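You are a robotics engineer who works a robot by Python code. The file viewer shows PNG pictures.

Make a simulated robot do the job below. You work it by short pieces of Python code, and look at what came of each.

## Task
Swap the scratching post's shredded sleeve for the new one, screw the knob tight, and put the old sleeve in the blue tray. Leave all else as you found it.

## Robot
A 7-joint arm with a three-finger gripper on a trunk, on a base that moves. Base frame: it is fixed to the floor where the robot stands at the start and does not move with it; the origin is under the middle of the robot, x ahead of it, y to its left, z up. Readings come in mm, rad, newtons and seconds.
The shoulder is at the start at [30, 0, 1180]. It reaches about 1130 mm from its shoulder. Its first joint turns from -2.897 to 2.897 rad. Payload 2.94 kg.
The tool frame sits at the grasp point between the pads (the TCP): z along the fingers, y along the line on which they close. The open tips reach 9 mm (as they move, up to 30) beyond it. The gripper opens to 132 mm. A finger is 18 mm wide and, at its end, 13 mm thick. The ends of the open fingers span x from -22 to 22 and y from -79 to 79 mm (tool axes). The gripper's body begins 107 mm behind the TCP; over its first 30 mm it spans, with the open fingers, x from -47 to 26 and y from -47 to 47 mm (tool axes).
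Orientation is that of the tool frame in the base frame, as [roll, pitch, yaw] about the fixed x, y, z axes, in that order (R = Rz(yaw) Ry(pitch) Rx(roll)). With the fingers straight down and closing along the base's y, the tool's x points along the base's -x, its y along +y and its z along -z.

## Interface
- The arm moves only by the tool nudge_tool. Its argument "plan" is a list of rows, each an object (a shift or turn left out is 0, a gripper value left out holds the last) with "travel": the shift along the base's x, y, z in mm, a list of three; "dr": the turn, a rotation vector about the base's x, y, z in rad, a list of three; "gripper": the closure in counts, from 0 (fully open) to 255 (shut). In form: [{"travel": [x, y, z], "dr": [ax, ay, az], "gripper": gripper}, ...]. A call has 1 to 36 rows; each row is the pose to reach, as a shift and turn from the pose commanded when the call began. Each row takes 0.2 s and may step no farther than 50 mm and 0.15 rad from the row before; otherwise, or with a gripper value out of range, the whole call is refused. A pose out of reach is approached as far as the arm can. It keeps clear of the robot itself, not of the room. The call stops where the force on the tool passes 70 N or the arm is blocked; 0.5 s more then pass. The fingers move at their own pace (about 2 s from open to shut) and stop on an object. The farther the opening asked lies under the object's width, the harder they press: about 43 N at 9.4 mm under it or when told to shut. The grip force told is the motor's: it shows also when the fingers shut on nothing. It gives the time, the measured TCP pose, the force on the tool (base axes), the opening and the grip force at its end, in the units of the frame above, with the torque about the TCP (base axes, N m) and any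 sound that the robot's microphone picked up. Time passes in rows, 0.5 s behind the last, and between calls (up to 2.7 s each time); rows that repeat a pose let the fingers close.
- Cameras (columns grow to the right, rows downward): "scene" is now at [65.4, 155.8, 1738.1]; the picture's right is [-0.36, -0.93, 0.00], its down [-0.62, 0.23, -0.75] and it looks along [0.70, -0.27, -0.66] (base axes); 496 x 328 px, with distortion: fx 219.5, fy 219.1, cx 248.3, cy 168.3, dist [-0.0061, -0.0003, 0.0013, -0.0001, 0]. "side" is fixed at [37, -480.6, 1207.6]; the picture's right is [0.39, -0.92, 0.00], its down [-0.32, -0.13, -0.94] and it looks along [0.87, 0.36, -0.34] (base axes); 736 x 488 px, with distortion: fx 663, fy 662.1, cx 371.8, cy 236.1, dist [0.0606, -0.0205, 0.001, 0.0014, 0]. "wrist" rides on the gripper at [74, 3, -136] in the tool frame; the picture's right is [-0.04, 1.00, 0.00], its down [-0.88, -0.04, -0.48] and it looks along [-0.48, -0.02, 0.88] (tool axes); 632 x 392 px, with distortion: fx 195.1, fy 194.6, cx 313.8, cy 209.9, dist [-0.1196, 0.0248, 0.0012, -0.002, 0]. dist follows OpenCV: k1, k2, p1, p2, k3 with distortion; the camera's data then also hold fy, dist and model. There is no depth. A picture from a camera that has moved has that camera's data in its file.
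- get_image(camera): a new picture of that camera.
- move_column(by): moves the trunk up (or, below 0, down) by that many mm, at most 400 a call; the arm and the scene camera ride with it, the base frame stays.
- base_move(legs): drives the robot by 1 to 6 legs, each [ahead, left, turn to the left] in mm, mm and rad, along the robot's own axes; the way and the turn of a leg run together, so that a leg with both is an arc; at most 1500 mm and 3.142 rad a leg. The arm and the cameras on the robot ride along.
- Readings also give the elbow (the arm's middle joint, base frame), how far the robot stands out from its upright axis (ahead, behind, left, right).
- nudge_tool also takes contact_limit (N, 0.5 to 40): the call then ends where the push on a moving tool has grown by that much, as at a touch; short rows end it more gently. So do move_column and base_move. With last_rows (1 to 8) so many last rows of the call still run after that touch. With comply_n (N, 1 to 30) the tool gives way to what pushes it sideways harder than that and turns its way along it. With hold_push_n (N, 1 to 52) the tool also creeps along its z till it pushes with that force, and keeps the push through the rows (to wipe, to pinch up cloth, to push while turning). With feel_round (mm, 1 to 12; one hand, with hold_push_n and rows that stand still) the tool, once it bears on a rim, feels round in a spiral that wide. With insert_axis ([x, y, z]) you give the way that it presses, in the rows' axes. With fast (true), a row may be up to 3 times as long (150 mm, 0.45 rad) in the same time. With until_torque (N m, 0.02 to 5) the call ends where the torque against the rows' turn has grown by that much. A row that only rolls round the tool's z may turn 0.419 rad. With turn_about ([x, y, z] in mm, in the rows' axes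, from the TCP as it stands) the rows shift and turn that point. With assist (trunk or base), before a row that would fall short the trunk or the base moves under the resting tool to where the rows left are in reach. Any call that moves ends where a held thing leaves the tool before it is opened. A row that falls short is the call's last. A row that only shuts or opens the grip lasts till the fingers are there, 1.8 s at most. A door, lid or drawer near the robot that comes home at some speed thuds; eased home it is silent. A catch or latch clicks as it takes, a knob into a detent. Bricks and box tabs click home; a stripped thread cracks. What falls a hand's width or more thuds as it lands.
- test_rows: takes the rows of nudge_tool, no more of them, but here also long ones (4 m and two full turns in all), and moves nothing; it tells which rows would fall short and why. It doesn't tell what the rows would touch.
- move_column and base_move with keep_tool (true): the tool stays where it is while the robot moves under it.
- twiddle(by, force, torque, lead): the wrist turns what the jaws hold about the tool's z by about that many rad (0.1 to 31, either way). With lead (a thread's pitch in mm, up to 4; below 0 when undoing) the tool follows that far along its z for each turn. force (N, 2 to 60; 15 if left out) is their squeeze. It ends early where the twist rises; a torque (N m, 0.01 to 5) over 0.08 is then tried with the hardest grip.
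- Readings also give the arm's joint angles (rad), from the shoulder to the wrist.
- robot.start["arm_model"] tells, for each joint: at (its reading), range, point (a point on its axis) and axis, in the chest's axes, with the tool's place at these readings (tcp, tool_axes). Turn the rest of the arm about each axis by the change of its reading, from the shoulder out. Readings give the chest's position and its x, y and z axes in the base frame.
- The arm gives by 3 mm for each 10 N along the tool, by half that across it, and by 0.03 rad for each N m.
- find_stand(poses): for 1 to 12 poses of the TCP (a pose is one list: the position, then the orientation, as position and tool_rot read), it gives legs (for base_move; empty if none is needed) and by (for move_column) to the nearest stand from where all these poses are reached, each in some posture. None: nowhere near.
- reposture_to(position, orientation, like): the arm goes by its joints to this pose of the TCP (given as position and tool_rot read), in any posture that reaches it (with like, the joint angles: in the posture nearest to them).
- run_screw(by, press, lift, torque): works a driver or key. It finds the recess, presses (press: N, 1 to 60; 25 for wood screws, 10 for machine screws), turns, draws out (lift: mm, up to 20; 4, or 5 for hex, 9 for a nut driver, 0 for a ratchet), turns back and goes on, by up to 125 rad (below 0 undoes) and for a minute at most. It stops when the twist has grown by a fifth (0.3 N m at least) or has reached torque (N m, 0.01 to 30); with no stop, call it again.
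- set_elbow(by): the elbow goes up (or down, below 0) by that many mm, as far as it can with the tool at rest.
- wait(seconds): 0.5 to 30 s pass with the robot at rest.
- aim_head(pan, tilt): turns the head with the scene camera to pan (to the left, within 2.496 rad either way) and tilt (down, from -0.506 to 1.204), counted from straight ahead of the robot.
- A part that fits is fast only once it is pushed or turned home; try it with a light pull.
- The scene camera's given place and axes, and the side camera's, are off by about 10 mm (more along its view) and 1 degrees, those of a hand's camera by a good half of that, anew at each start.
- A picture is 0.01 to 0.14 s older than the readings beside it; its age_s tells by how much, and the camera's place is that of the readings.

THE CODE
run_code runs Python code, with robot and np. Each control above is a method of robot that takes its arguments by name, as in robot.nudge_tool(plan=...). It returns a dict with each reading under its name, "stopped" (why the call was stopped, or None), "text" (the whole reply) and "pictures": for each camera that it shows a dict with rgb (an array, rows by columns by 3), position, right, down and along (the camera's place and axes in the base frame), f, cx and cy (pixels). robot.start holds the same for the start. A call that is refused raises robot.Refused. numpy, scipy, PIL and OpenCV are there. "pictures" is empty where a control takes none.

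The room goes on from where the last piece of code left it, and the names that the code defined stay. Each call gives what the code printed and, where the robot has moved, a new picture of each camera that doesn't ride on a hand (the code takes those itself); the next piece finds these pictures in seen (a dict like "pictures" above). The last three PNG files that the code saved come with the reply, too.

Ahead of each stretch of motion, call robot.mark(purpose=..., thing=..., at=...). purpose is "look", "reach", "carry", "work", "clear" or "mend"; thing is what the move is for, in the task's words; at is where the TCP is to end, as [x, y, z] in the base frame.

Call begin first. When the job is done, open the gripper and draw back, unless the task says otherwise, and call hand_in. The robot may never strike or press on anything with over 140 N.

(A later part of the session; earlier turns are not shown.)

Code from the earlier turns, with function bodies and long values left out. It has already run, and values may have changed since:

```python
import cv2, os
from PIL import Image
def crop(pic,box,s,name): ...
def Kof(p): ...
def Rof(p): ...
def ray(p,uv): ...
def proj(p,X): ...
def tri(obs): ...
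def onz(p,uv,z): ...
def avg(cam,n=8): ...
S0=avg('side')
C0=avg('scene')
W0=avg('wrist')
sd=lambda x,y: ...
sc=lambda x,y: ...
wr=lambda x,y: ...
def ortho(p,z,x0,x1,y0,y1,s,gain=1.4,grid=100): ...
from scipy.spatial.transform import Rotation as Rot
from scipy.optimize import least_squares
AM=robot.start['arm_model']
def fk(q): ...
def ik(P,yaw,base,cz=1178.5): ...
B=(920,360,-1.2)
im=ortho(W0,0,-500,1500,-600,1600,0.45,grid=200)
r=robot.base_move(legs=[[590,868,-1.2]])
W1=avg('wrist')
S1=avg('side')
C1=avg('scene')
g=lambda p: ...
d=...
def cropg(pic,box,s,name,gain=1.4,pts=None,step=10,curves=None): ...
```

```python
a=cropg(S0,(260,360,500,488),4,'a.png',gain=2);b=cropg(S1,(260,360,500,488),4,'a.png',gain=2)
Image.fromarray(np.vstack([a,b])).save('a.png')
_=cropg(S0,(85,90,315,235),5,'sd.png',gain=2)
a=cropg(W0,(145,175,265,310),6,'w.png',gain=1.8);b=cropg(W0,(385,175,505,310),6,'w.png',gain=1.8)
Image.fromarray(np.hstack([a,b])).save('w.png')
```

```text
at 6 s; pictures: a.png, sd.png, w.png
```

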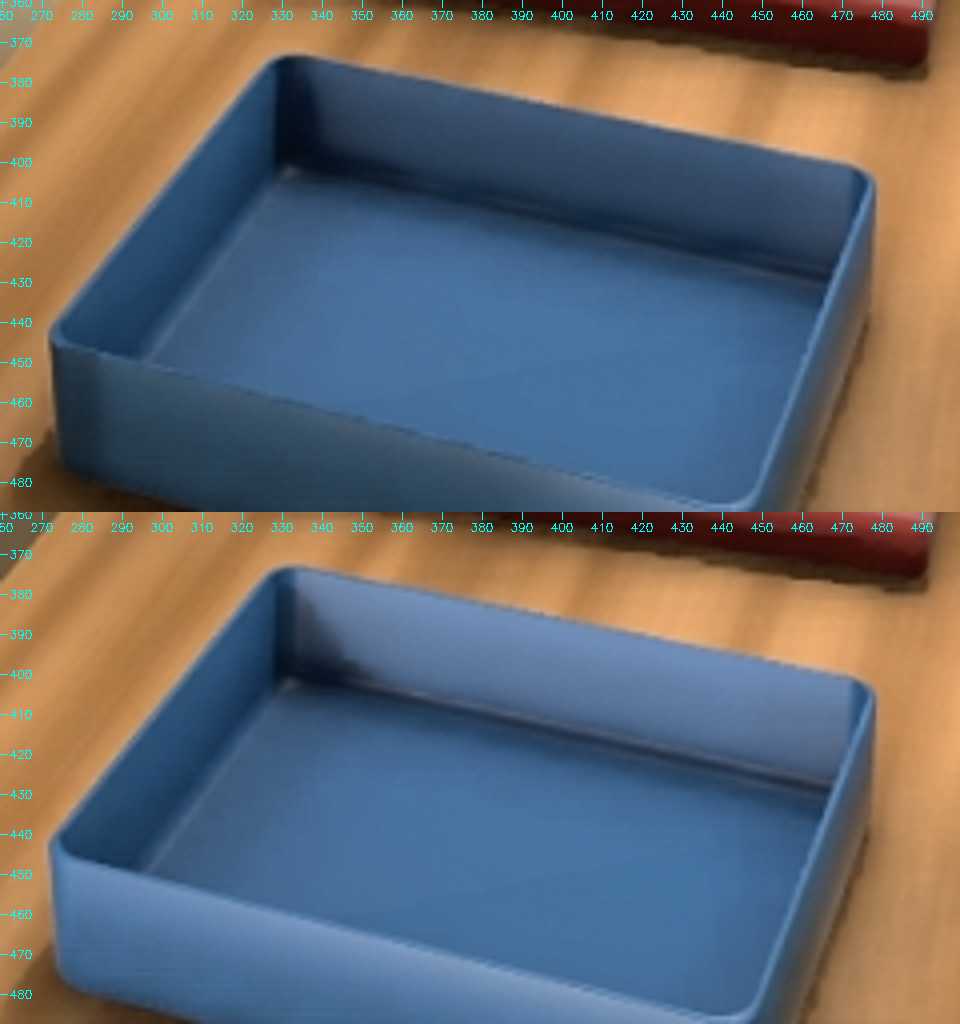

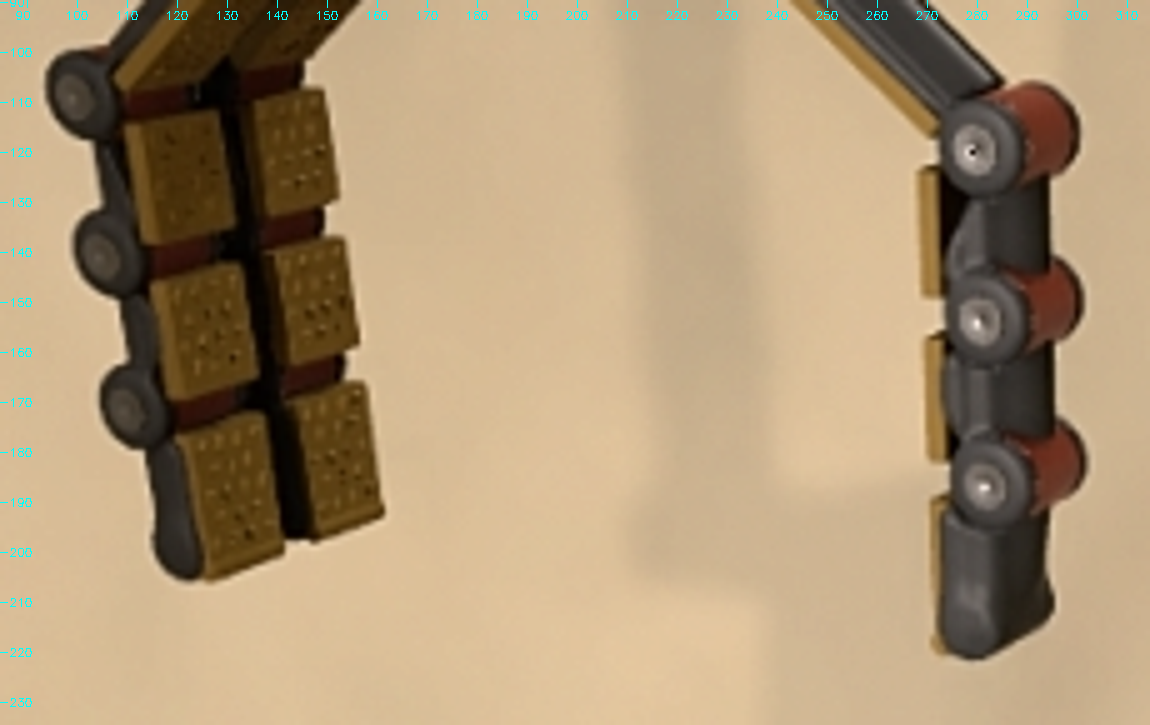

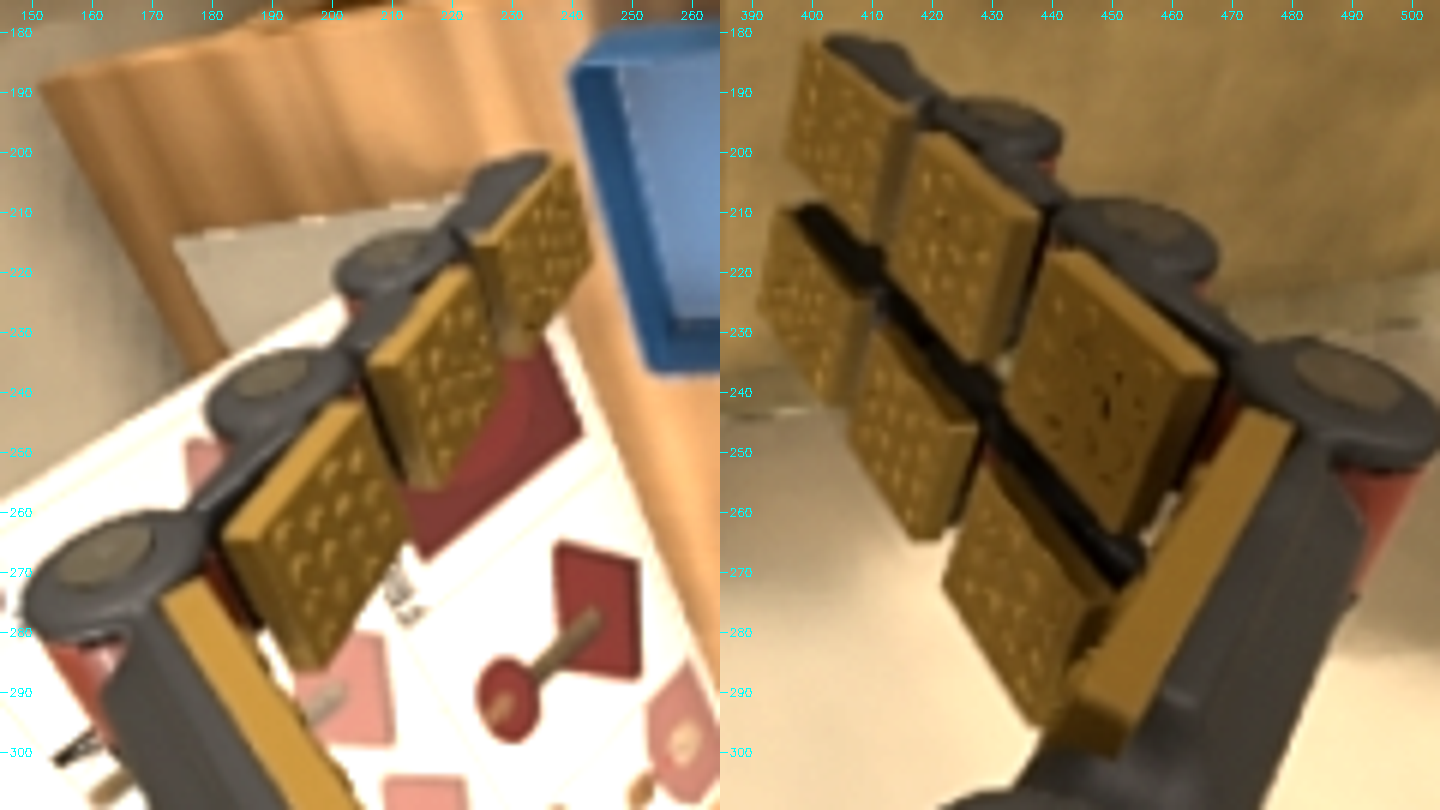

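```python
def Tof(r): return np.array(r['position'],float),Rot.from_euler('xyz',r['tool_rot']).as_matrix()
T0=Tof(robot.start);T1=Tof(r)
for p in (S0,S1):p['k']='side'
for p in (C0,C1):p['k']='scene'
for p in (W0,W1):p['k']='wrist'
CAL={k:np.zeros(6) for k in('side','scene','wrist')}
def cor(p,cal=None):
    c=(cal or CAL)[p['k']];R=Rof(p);U,_,V=np.linalg.svd(R);R=U@V;q=dict(p)
    q['position']=np.array(p['position'])+R.T@c[:3];R2=Rot.from_rotvec(c[3:]).as_matrix()@R
    q['right'],q['down'],q['along']=R2;return q
c1=lambda x,y:(140+x/4-.375,130+y/4-.375)
OBS={'bNL':[(S0,sd(76,628)),(C0,sc(336,535)),(W0,wr(686,515)),(W1,(266.6,94.5)),(C1,c1(655,582))],
'bNR':[(S0,sd(578,700)),(W0,wr(534,531))],
'bFL':[(S0,sd(220,444)),(C0,sc(241,377)),(W0,wr(694,611)),(W1,(375.7,120.2)),(C1,c1(440,606))],
'bFR':[(S0,sd(628,490)),(W0,wr(568,622)),(C1,c1(418,412))],
'tFL':[(S0,sd(223,339)),(C0,sc(117,281)),(W1,(471.6,120)),(C1,c1(216,710))],
'tNL':[(W0,wr(717,311)),(C0,sc(422,864)),(W1,wr(266,74)),(S0,(171,484))],
'tFR':[(W1,wr(771,573)),(C1,c1(243,277)),(C0,sc(533,154))],
'knob':[(S1,(427,154.3)),(C0,sc(394,217)),(W1,(306.7,215.5)),(C1,c1(549,363))],
'new':[(W1,(445.8,188.4)),(C1,c1(272,506)),(C0,sc(255,207))],
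'shTR':[(S0,sd(1234,456)),(W0,wr(220,560)),(W1,wr(249,619))],
'shTL':[(S0,sd(1078,119)),(C0,sc(634,105)),(C1,c1(433,168))],
}
FIN=[(W0,T0,(21,66),(398.8,181.7)),(W0,T0,(5,66),(395.3,200.7)),(W0,T0,(-5,66),(393.7,209.8)),(W0,T0,(-21,66),(390.5,225)),(W0,T0,(8,-66),(240,201.5)),(W0,T0,(-8,-66),(243.5,218)),
(S0,T0,(21,66),(126.8,205.8)),(S0,T0,(5,66),(141.5,200.3)),(S0,T0,(-5,66),(147.8,197.8)),(S0,T0,(-21,66),(161.5,192.7)),(S0,T0,(8,-66),(270.8,219.7)),
(S1,T1,(21,66),(386.8,110)),(S1,T1,(-21,66),(416,110)),(S1,T1,(0,-74),(401.2,127))]
def BA():
    names=list(OBS);x0=np.r_[np.zeros(18),9,0,np.concatenate([tri(OBS[n])[0] for n in names])]
    sig=np.r_[[7,7,14,.013,.013,.013]*2,[4,4,7,.008,.008,.008]]
    def f(x):
        cal=dict(side=x[:6],scene=x[6:12],wrist=x[12:18]);e=[x[:18]/sig,[(x[18]-9)/.7,x[19]/1]]
        for i,n in enumerate(names):
            for p,uv in OBS[n]: e.append((proj(cor(p,cal),x[20+3*i:23+3*i])[0]-uv)/.6)
        for p,T,xy,uv in FIN: e.append((proj(cor(p,cal),T[0]+T[1]@[xy[0],xy[1]+np.sign(xy[1])*x[19],x[18]])[0]-uv)/.6)
        return np.concatenate(e)
    s=least_squares(f,x0,loss='soft_l1',x_scale='jac');x=s.x
    CAL.update(side=x[:6],scene=x[6:12],wrist=x[12:18])
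    print({k:v.round(4) for k,v in CAL.items()},x[18:20]);print((s.fun[20:]*.6).round(1))
    return {n:x[20+3*i:23+3*i].round(1) for i,n in enumerate(names)}
np.set_printoptions(suppress=True,linewidth=160)
PT=BA();print(PT)
def circ(c,rad,n=60):
    a=np.linspace(0,2*np.pi,n,endpoint=False);return np.array(c)+np.c_[rad*np.cos(a),rad*np.sin(a),0*a]
```

```text
{'side': array([-1.4115,  3.068 ,  4.9584, -0.0033,  0.0039, -0.0026]), 'scene': array([ 3.598 ,  0.5596,  4.7928,  0.0043, -0.0061,  0.0097]), 'wrist': array([-2.2205, -0.8371, -4.4281, -0.0019,  0.0041,  0.007 ])} [8.97883174 0.17105481]
[ 0.1  0.1 -0.2  0.8  0.3  0.7  0.   0.1  0.3 -0.3 -0.2  0.2 -0.3  0.7 -0.5  0.   0.1  0.1  0.3 -0.2  0.2  0.9  0.1 -0.3  0.   0.1  0.4  0.   0.  -0.4  0.1
 -0.  -0.4  0.1 -0.1 -0.2 -0.1 -0.1  0.1 -0.9 -0.2  0.7  0.  -0.5  0.7 -0.1  0.2 -0.3  0.2 -0.2  0.4 -0.2  0.1 -0.1 -0.1  0.2  0.1 -0.1  0.2 -0.2 -0.1 -0.
 -0.1  0.  -0.1 -0.4 -0.1  0.1 -0.4  0.6  0.1 -0.4  0.1 -0.1 -0.1  0.3  0.   0.4 -0.7  0.3 -0.  -1.  -0.2  0.2  0.3  0.4 -0.1  0.1  0.3 -0.3  0.3 -0.4 -1.2
  0.2  0.4 -0.3 -1.1  0.2  0.2  0.2  0.7  0.1 -1.5  0.1 -0.  -0.3]
{'bNL': array([821.9, -70.1, 723.7]), 'bNR': array([ 847.5, -315.5,  725. ]), 'bFL': array([1065. ,  -44.5,  721.9]), 'bFR': array([1092.2, -287.7,  722.6]), 'tFL': array([1298.6,   50.1,  696.7]), 'tNL': array([509.3, -38. , 696.2]), 'tFR': array([1361.7, -532. ,  702.2]), 'knob': array([ 956.8, -178.3,  985.3]), 'new': array([1251.1, -116.3,  803.2]), 'shTR': array([ 656.6, -540.2,  963.6]), 'shTL': array([1075. , -491.7,  963.7])}
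at 6 s; pictures: none, as the robot has not moved
```

```python
PX,PY=956.8,-178.3
s1=cor(S1);w1=cor(W1)
def zfront(p,v,rad,c=None):
    c=np.array(c if c is not None else [PX,PY]);d=p['position'][:2]-c;d/=np.linalg.norm(d);q=c+rad*d
    zs=np.arange(650,1250,.1);uv=proj(p,np.c_[np.full(len(zs),q[0]),np.full(len(zs),q[1]),zs]);return round(zs[np.argmin(abs(uv[:,1]-v))],1)
dep=(np.array([PX,PY,960])-s1['position'])@s1['along'];k=dep/663;print(k)
print('knob d',(438.7-414.7)*k,'hub d',(441.6-410.6)*k,'plat d',(484.2-369.3)*k,'sleeve d',(444.5-406.3)*k*1.02)
print('knob shoulder',zfront(s1,158.8,17),'knob low',zfront(s1,169.8,17),'hub top',zfront(s1,174.2,22),'hub low',zfront(s1,182.8,22),'plat top',zfront(s1,195.7,83),zfront(s1,166.3,-83),'plat low',zfront(s1,203.8,83),'joint',zfront(s1,260.3,28),'foot',zfront(s1,320.5,28))
mod=[(985,11),(980,17),(963,17),(958,22.5),(945,22.5),(945,83),(933,83),(828,28),(723,28)]
_=cropg(S1,(360,140,500,330),6,'sd.png',curves=[proj(s1,circ([PX,PY,z],rad)) for z,rad in mod])
_=cropg(W1,(235,125,385,260),7,'w.png',gain=1.1,curves=[proj(w1,circ([PX,PY,z],rad)) for z,rad in mod[:6]])
```

```text
1.4883033540559951
knob d 35.71928049734388 hub d 46.13740397573585 plat d 171.0060553810338 sleeve d 57.99025188743778
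knob shoulder 982.4 knob low 966.0 hub top 960.7 hub low 947.7 plat top 945.9 946.8 plat low 934.2 joint 827.9 foot 726.4
at 6 s; pictures: sd.png, w.png
```

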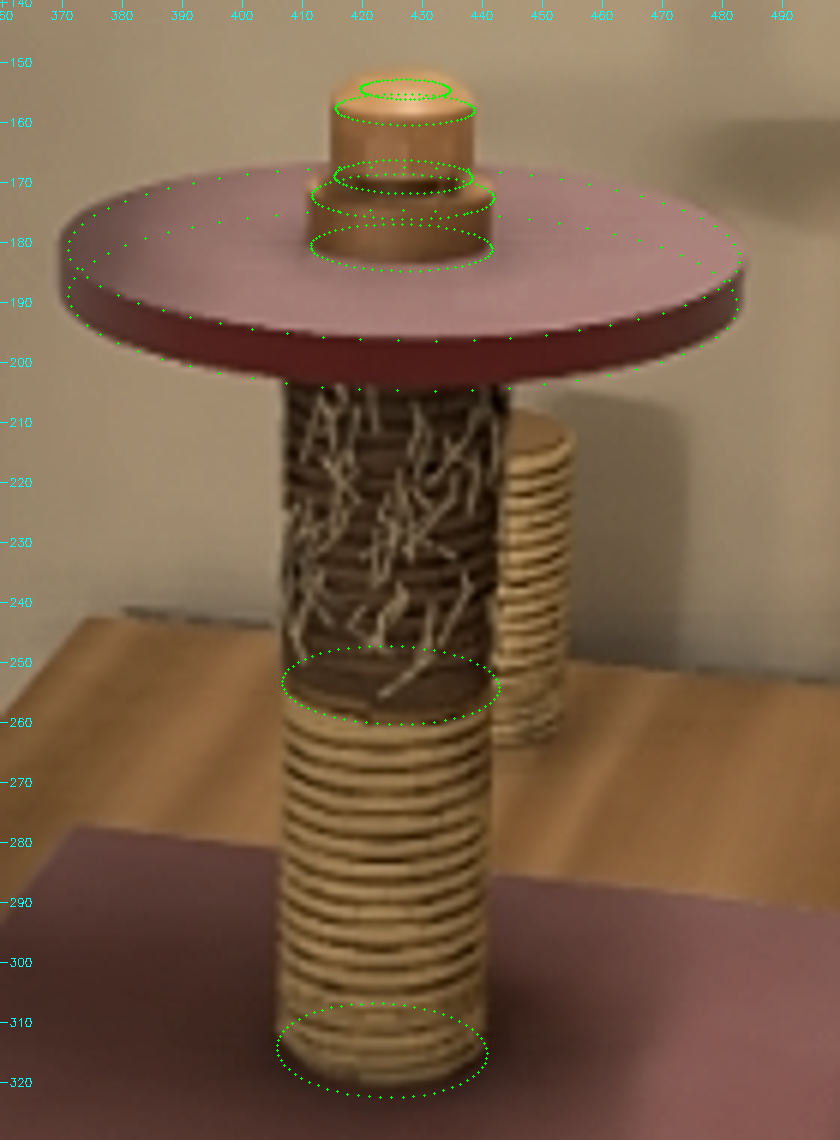

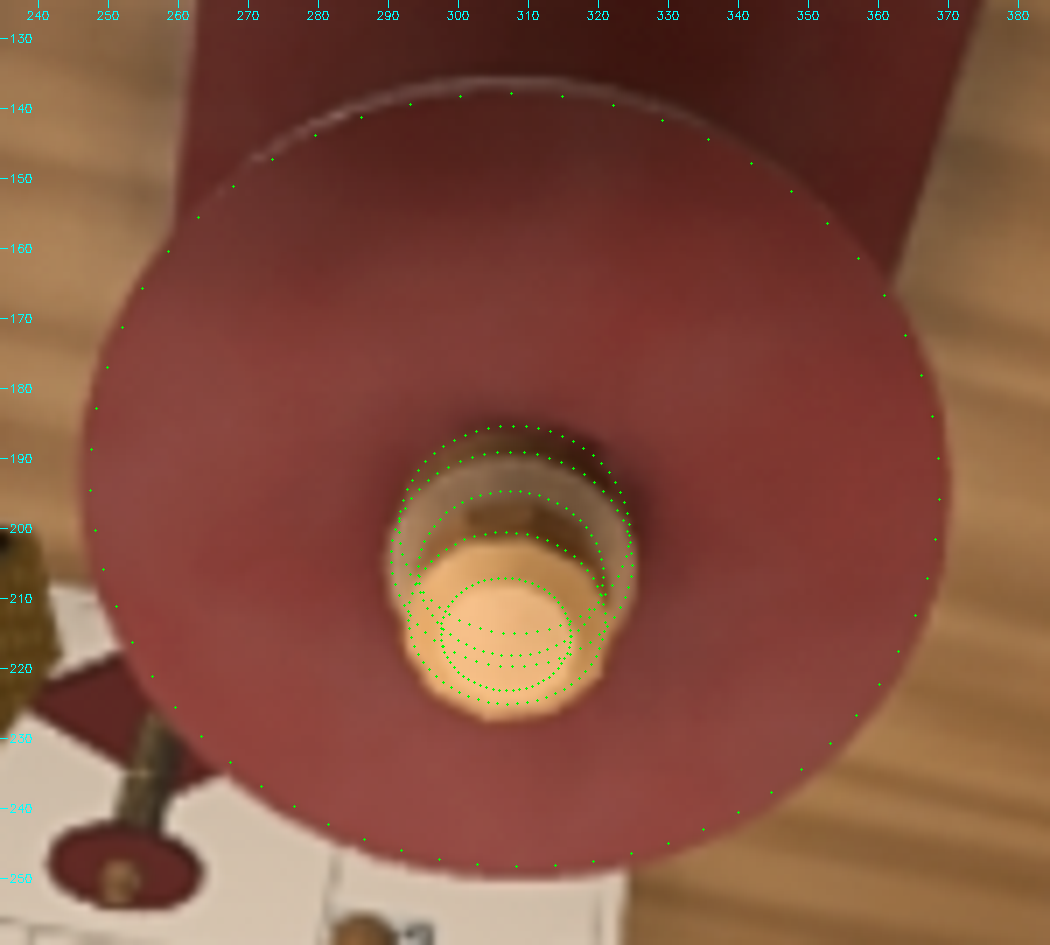

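```python
ST={'r':r}
def show(r):
    ST['r']=r
    skip=('elbow','trunk travel','robot x','stands','chest','head pan')
    print(' | '.join(l for l in r['text'].split('\n') if not l.startswith(skip)),'| STOP:',r['stopped']);return r
def Rdown(yaw): return Rot.from_euler('xyz',[np.pi,0,yaw])
def plan_path(wps,yaw=None,grip=None,step=40,blend=40,hold=0,grip_from=0.,rot_span=(0,1),R=None):
    p0,R0=Tof(ST['r']);pts=[p0]+[np.array(w,float) for w in wps];dense=[pts[0]]
    for i in range(1,len(pts)-1):
        a,b,c=pts[i-1:i+2];la=np.linalg.norm(b-a);lc=np.linalg.norm(c-b)
        s=b+(a-b)/la*min(blend,la/2);e=b+(c-b)/lc*min(blend,lc/2)
        dense+=[(1-t)**2*s+2*t*(1-t)*b+t*t*e for t in np.linspace(0,1,12)]
    dense=np.array(dense+[pts[-1]]);L=np.r_[0,np.cumsum(np.linalg.norm(np.diff(dense,axis=0),axis=1))]
    if R is None and yaw is not None:R=Rdown(yaw)
    rv=np.zeros(3) if R is None else (R*Rot.from_matrix(R0).inv()).as_rotvec()
    for n in range(1,37):
        v=np.minimum(np.minimum(np.arange(1,n+1),np.arange(n,0,-1))/3,1);u=np.cumsum(v)/v.sum();m=v.max()/v.sum()
        if m*L[-1]<=step and m*np.linalg.norm(rv)/(rot_span[1]-rot_span[0])<=.14:break
    rows=[]
    for t in u:
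        p=np.array([np.interp(t*L[-1],L,dense[:,j]) for j in range(3)]);tr=np.clip((t-rot_span[0])/(rot_span[1]-rot_span[0]),0,1)
        row=dict(travel=(p-p0).round(2).tolist(),dr=(rv*tr).round(4).tolist())
        if grip is not None and t>=grip_from:row['gripper']=int(grip)
        rows.append(row)
    return rows+[rows[-1]]*hold
def go(wps,yaw=None,grip=None,step=40,blend=40,hold=0,grip_from=0.,rot_span=(0,1),R=None,**kw):
    return show(robot.nudge_tool(plan=plan_path(wps,yaw,grip,step,blend,hold,grip_from,rot_span,R),**kw))
def snap(n=6):
    w=avg('wrist',n);s=avg('side',n);w['k']='wrist';s['k']='side';w['T']=s['T']=Tof(ST['r']);return w,s
YAW=1.92
robot.mark(purpose='reach',thing='knob',at=[957,-178.5,1024])
r=go([[957,-178.5,1024]],yaw=YAW,grip=150,step=12)
W2,S2=snap()
mod=[(987,11),(982.4,17.8),(966,17.8),(961,23),(946.5,23),(946.5,85),(934.5,85)]
T=W2['T'];tip=[T[0]+T[1]@[x,y*r['opening']/2,30] for x,y in[(21,1),(-21,1),(8,-1),(-8,-1)]]
_=cropg(S2,(360,60,500,210),7,'sd.png',curves=[proj(cor(S2),circ([PX,PY,z],rad)) for z,rad in mod],pts=proj(cor(S2),tip))
_=cropg(W2,(230,90,400,260),6,'w.png',gain=1.1,curves=[proj(cor(W2),circ([PX,PY,z],rad)) for z,rad in mod[:6]],pts=proj(cor(W2),tip))
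```

```text
time: 7.8 | position: [959.1, -177.5, 1025.9] | tool_rot: [-3.14, -0.004, 1.925] | ft_force: [0.3, 0.3, -1.0] | wrist_torque: [0.02, 0.0, 0.02] | opening: 54.2 | grasp_force: 0.0 | joint angles: [0.307, 0.14, 0.445, 1.789, -0.002, 0.768, -0.3] | joints allow a turn about the tool's z of: [3.316, -2.618] | STOP: None
at 8 s; pictures: scene, side, sd.png, w.png
```

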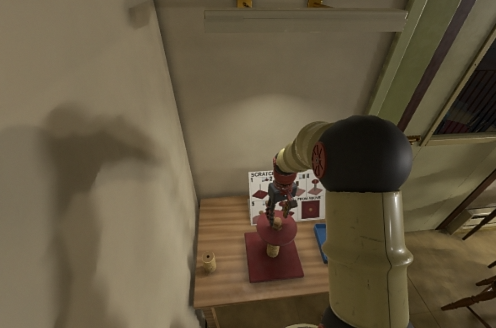

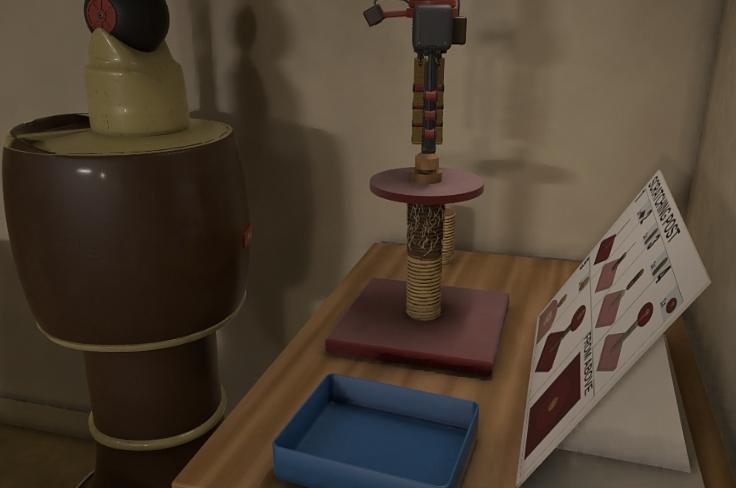

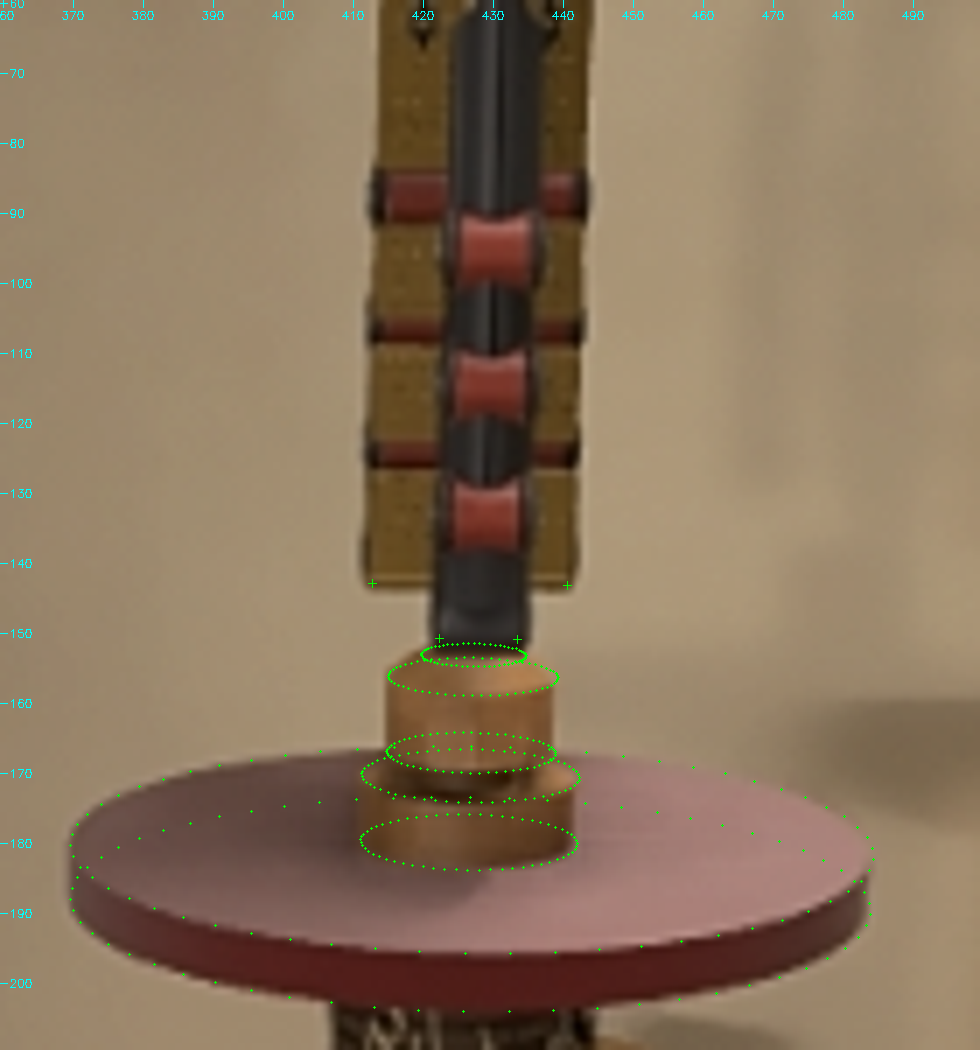

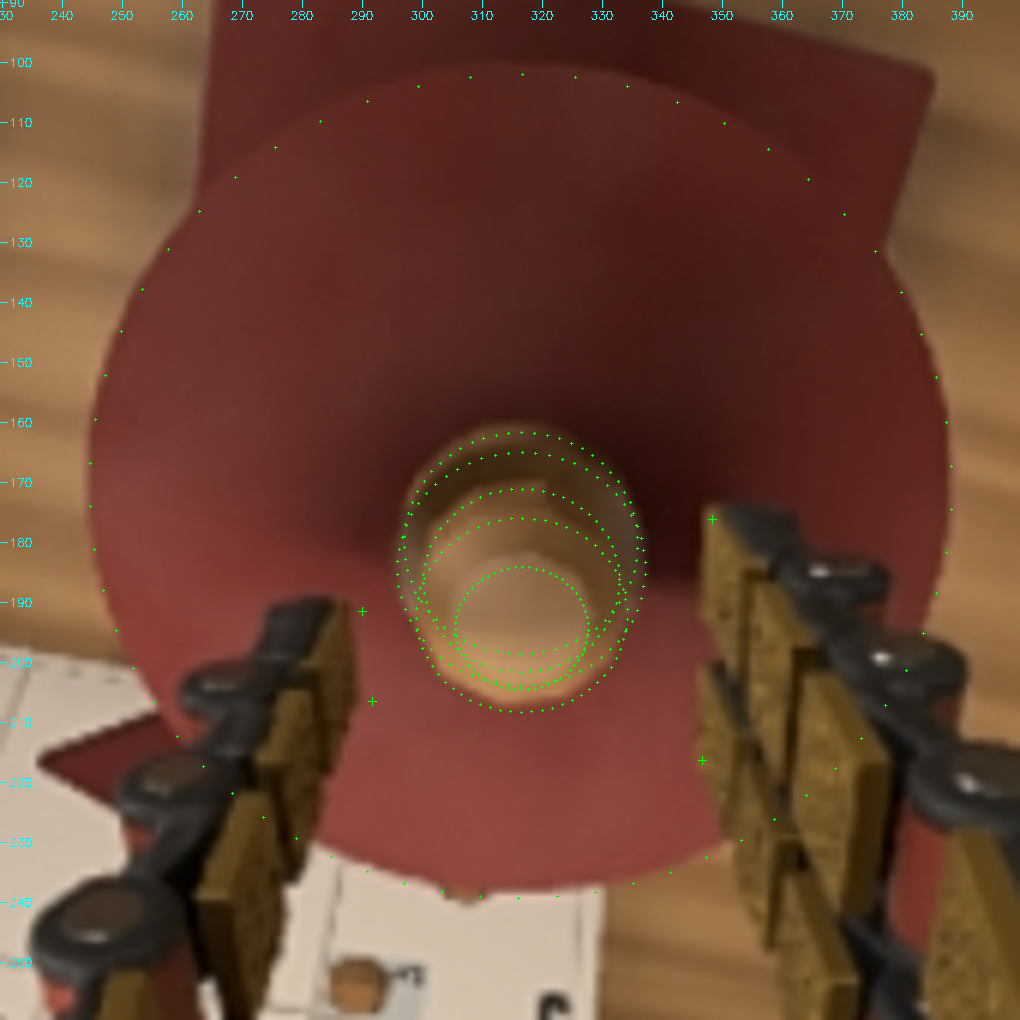

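```python
robot.mark(purpose='reach',thing='knob',at=[957.3,-178,995])
r=go([[957.3,-178,995]],yaw=YAW,step=10)
W3,S3=snap()
def tips(p,op,z=30):
    T=p['T'];return [T[0]+T[1]@[x,y*op/2,z] for x,y in[(21,1),(-21,1),(8,-1),(-8,-1)]]
_=cropg(S3,(380,110,480,210),9,'sd.png',gain=1.8,pts=proj(cor(S3),tips(S3,r['opening'])))
_=cropg(W3,(255,150,385,260),8,'w.png',gain=1.5,curves=[proj(cor(W3),circ([PX,PY,z],rad)) for z,rad in mod[:4]],pts=proj(cor(W3),tips(W3,r['opening'])))
```

```text
time: 9.3 | position: [955.8, -176.6, 995.5] | tool_rot: [-3.139, 0.003, 1.916] | ft_force: [-0.1, 0.3, 0.6] | wrist_torque: [0.02, 0.0, 0.0] | opening: 54.2 | grasp_force: 0.1 | joint angles: [0.314, 0.169, 0.476, 1.792, -0.003, 0.696, -0.295] | joints allow a turn about the tool's z of: [3.316, -2.618] | STOP: None
at 9 s; pictures: scene, side, sd.png, w.png
```

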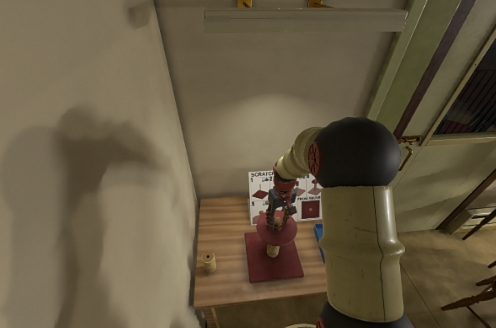

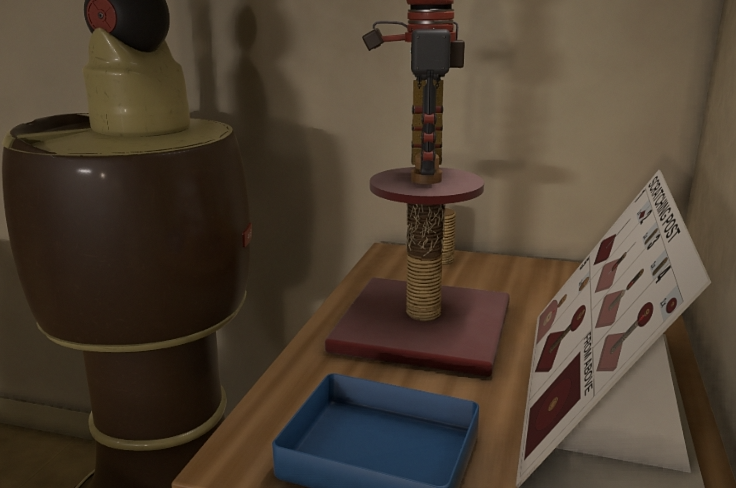

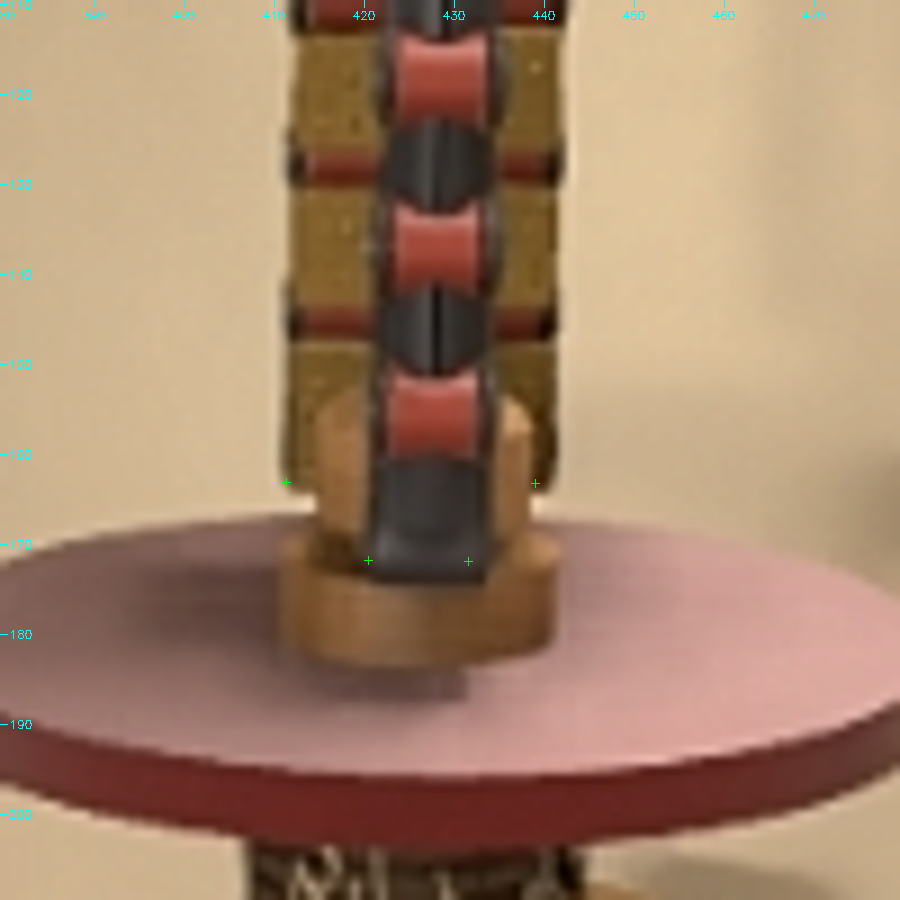

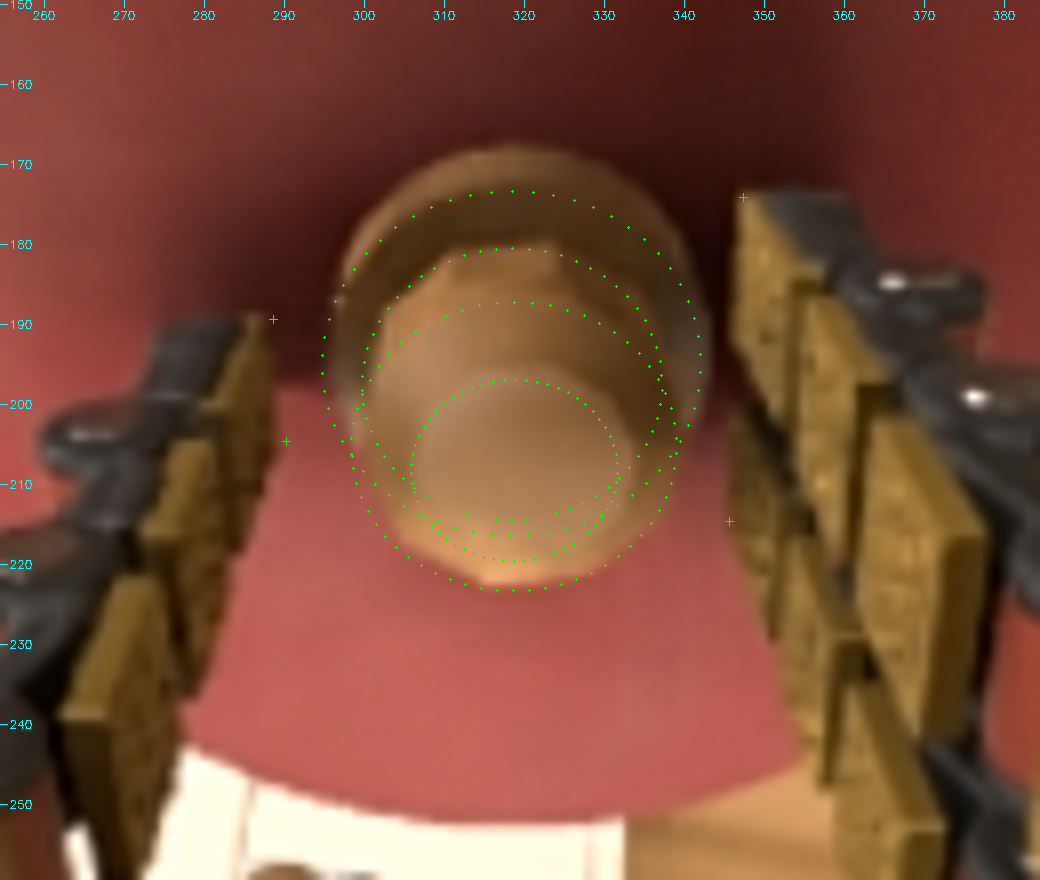

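```python
W0['T']=T0;W1['T']=T1
for w in (W0,W1,W2,W3):
    p,R=w['T'];print((R.T@(w['position']-p)).round(2),(R.T@w['right']).round(4),(R.T@w['along']).round(4), w['position'])
def intool(w,uv,z):
    q=cor(w);o,d=ray(q,uv);p,R=w['T'];o=R.T@(o-p);d=R.T@d;return (o+d*(z-o[2])/d[2]).round(1)
for uv in[(287,189.3),(288.8,204),(346.3,174),(345.5,214)]:print(intool(W3,uv,31))
print(intool(W3,(320,205.5),8.5))
```

```text
[  73.97    3.06 -134.75] [-0.0448  0.9991  0.0014] [-0.476  -0.0226  0.8792] [ 404.2 -139.6 1180.8]
[  72.54    3.73 -136.07] [-0.0419  0.9991  0.0024] [-0.4733 -0.022   0.8807] [ 932.9  -68.  1182.2]
[  75.07    1.22 -135.3 ] [-0.0446  0.9989 -0.001 ] [-0.4748 -0.0203  0.8799] [ 934.6 -107.1 1161.5]
[  73.3     2.14 -135.23] [-0.0421  0.9991 -0.0002] [-0.4754 -0.0199  0.8796] [ 933.2 -106.4 1130.5]
[  7.8 -28.9  31. ]
[ -7.7 -28.7  31. ]
[20.9 26.2 31. ]
[-20.8  27.   31. ]
[1.1 1.5 8.5]
at 9 s; pictures: none, as the robot has not moved
```

```python
ex=Rdown(YAW).as_matrix()[:,0];ey=Rdown(YAW).as_matrix()[:,1]
def nudge(rows,**kw): return show(robot.nudge_tool(plan=rows,**kw))
def row(t=(0,0,0),dr=(0,0,0),g=None):
    d=dict(travel=[float(x) for x in t],dr=[float(x) for x in dr])
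    if g is not None:d['gripper']=int(g)
    return d
robot.mark(purpose='reach',thing='knob',at=[958,-177,995])
d=1.8*ey+[0,0,.5]
r=nudge([row(d,g=195)]*4)
W4,S4=snap()
_=cropg(S4,(380,110,480,210),9,'sd.png',gain=1.8)
_=cropg(W4,(255,150,385,260),8,'w.png',gain=1.5)
```

```text
time: 10.2 | position: [956.2, -177.4, 995.3] | tool_rot: [-3.139, 0.003, 1.915] | ft_force: [0.6, -0.4, -0.2] | mean force: [0.03, -0.24, 0.23] | wrist_torque: [0.01, 0.06, -0.03] | opening: 34.7 | grasp_force: 10.6 | joint angles: [0.309, 0.168, 0.476, 1.792, -0.003, 0.698, -0.291] | joints allow a turn about the tool's z of: [3.316, -2.618] | STOP: None
at 10 s; pictures: scene, side, sd.png, w.png
```

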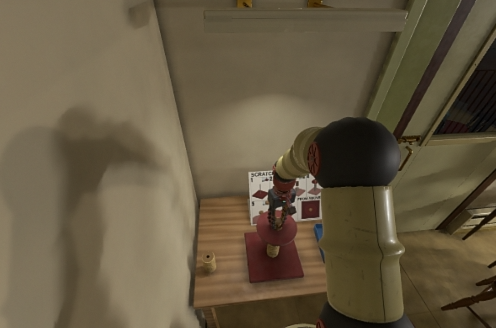

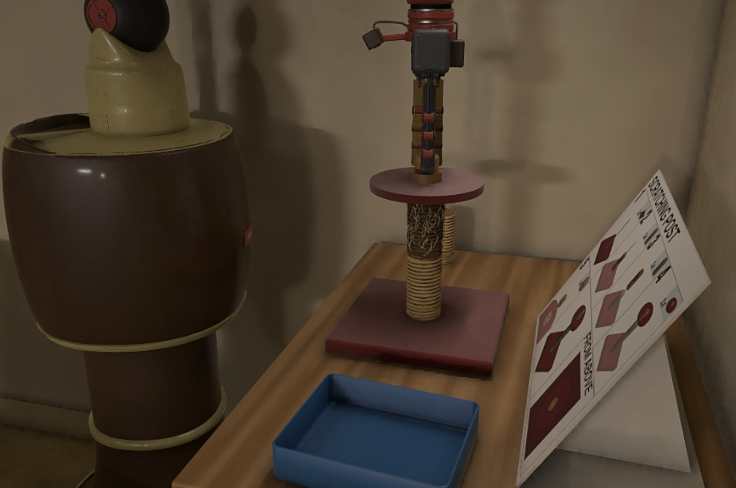

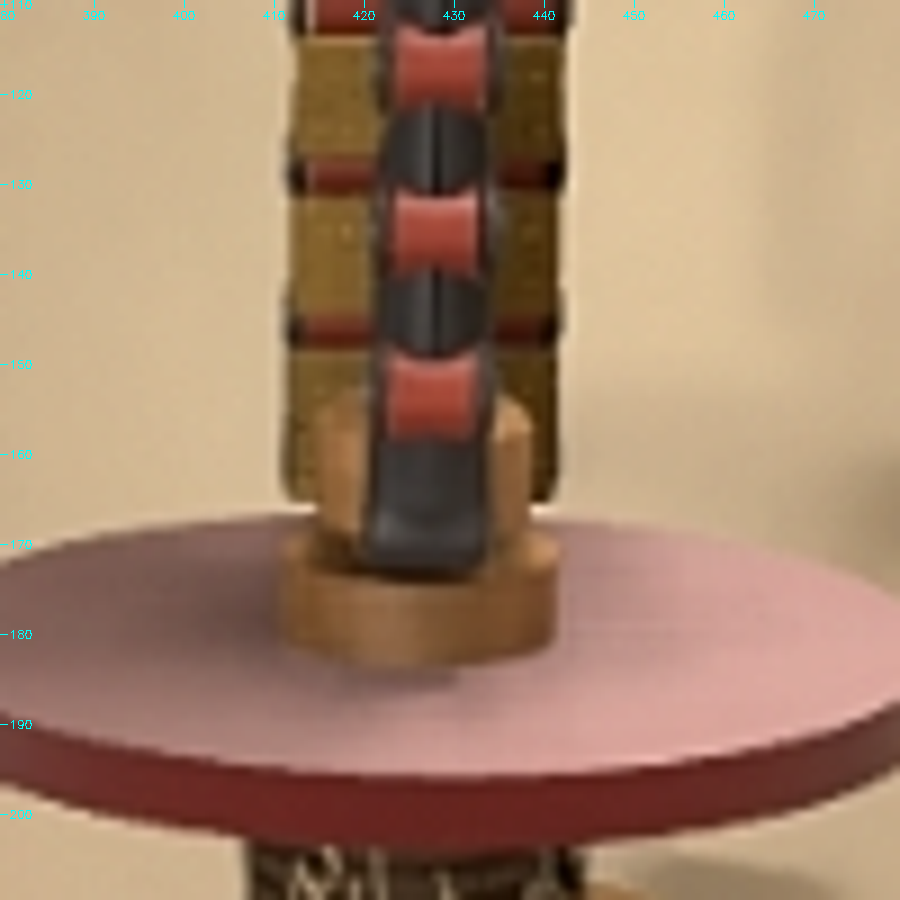

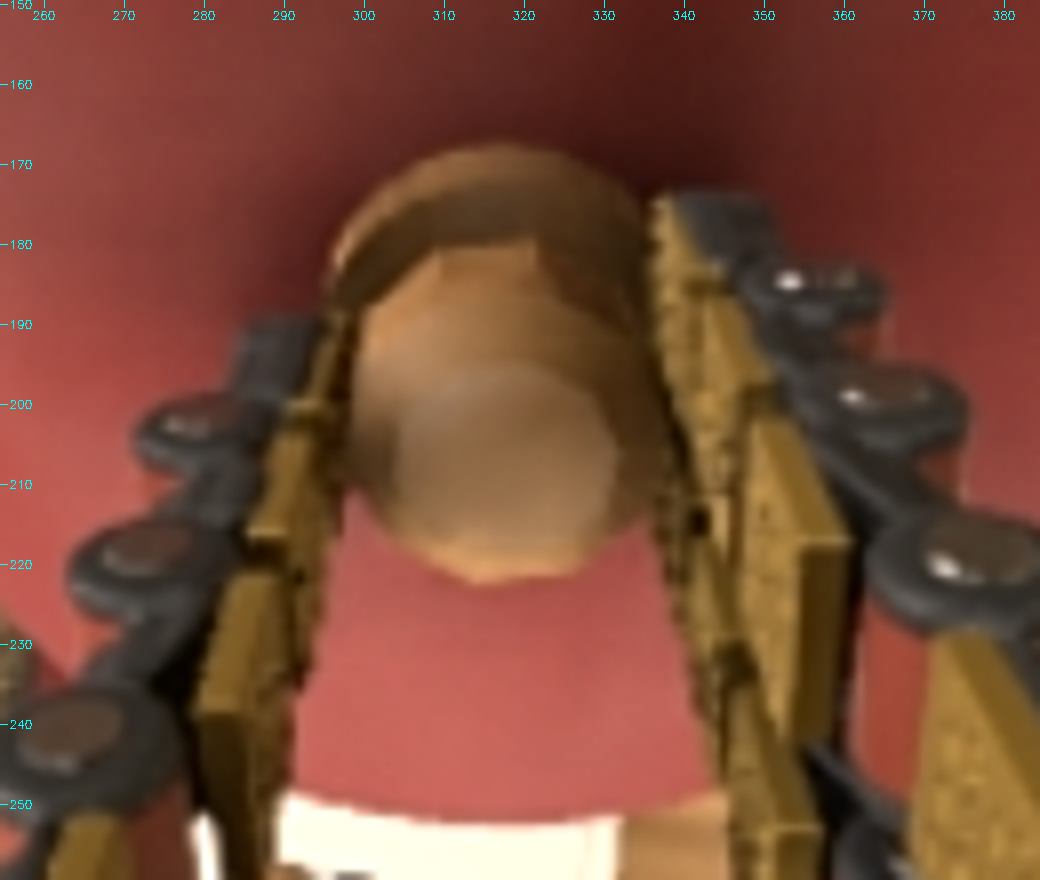

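```python
KNOB0=dict(r=r,W=W4,S=S4)
print(W4['position'])
robot.mark(purpose='work',thing='knob',at=[957,-177,995])
r=nudge([row(g=205)]+[row(dr=(0,0,a)) for a in(.1,.2,.3,.4)])
W5,S5=snap()
def shift(A,B):
    out={}
    for nm,(a,b,c,d) in dict(bNL=(315,325,345,365),bNR=(470,350,505,390),bFR=(495,282,520,310),plat=(362,160,400,205)).items():
        x,y=g(A)[b:d,a:c].copy(),g(B)[b:d,a:c].copy()
        try: out[nm]=cv2.findTransformECC(x,y,np.eye(2,3,dtype='f4'),cv2.MOTION_TRANSLATION)[1][:,2].round(2).tolist()
        except Exception: out[nm]=None
    print({k:np.round(v,2) if v else v for k,v in out.items()})
shift(S4,S5)
_=cropg(W5,(200,60,440,280),4,'w.png',gain=1.5)
```

```text
[ 935.9 -105.7 1130.9]
time: 12.1 | position: [956.2, -177.5, 995.3] | tool_rot: [3.138, 0.002, 2.314] | ft_force: [-1.1, 0.8, 0.4] | wrist_torque: [-0.06, 0.01, -0.02] | opening: 34.7 | grasp_force: 39.3 | joint angles: [0.312, 0.168, 0.478, 1.791, 0.003, 0.7, -0.698] | joints allow a turn about the tool's z of: [3.665, -2.269] | STOP: None
{'bNL': array([0.03, 0.03]), 'bNR': array([ 0.02, -0.01]), 'bFR': array([ 0.01, -0.02]), 'plat': array([0.2 , 0.07])}
at 12 s; pictures: scene, side, w.png
```

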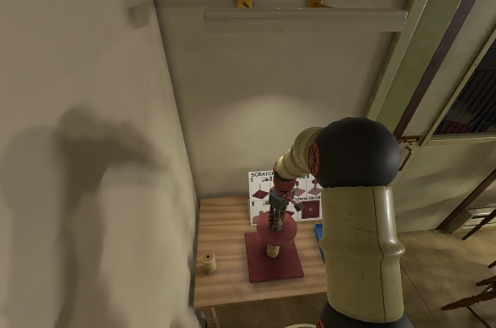

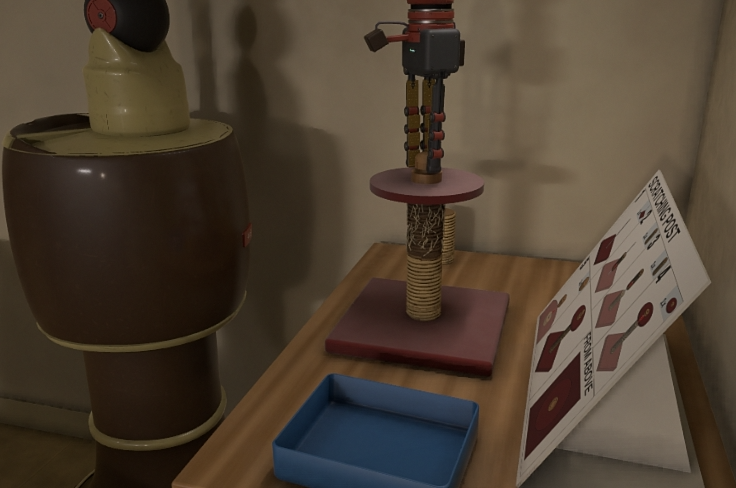

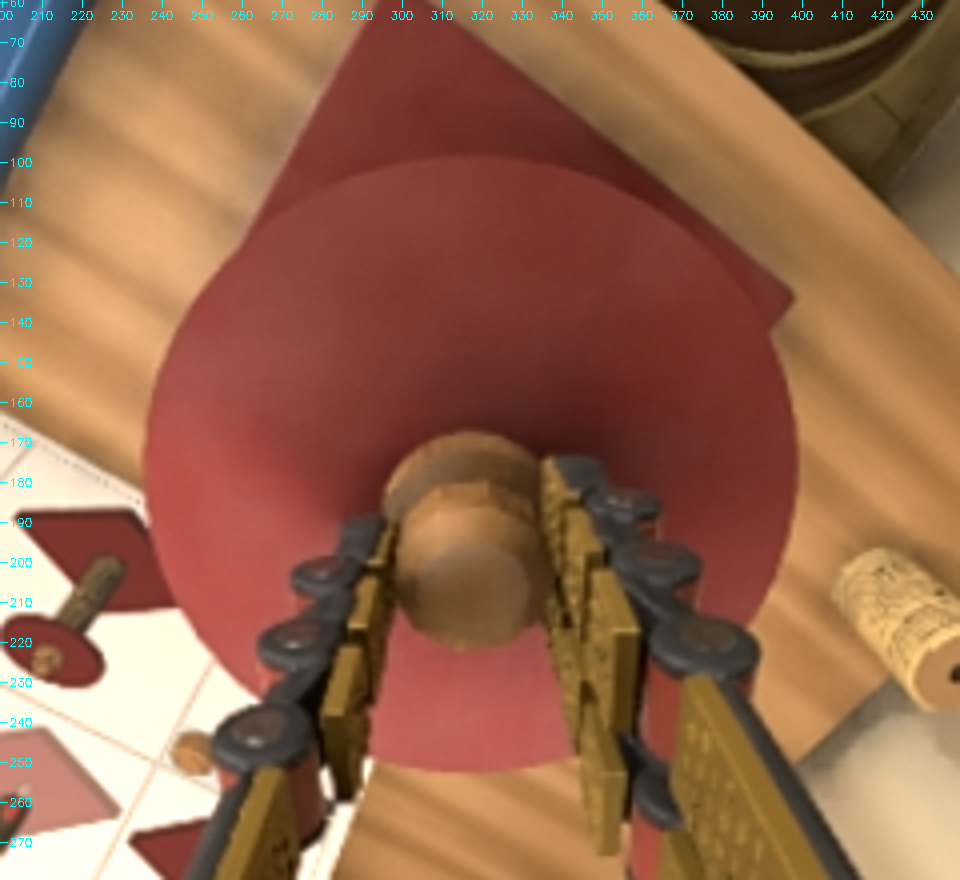

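```python
robot.mark(purpose='work',thing='knob',at=[957,-177,1000])
r=show(robot.twiddle(by=-19,force=20,lead=-1.5))
W6,S6=snap();shift(S4,S6);print(W6['position'])
_=cropg(S6,(380,100,480,200),9,'sd.png',gain=1.8)
_=cropg(W6,(255,150,385,260),8,'w.png',gain=1.5)
```

```text
time: 63.5 | position: [955.3, -177.2, 998.0] | tool_rot: [3.141, -0.005, 2.468] | ft_force: [-0.1, -0.2, 0.9] | mean force: [-0.33, 0.28, -0.72] | wrist_torque: [0.0, -0.01, -0.03] | opening: 51.3 | grasp_force: 0.1 | joint angles: [0.312, 0.115, 0.565, 1.728, -0.002, 0.73, -0.848] | fingers rolled: -19.007 | strokes: 8 | STOP: None
{'bNL': array([-0.01, -0.  ]), 'bNR': array([-0.03, -0.02]), 'bFR': array([-0.11,  1.8 ]), 'plat': array([0.03, 0.03])}
[ 901.  -129.  1134.9]
at 64 s; pictures: scene, side, sd.png, w.png
```

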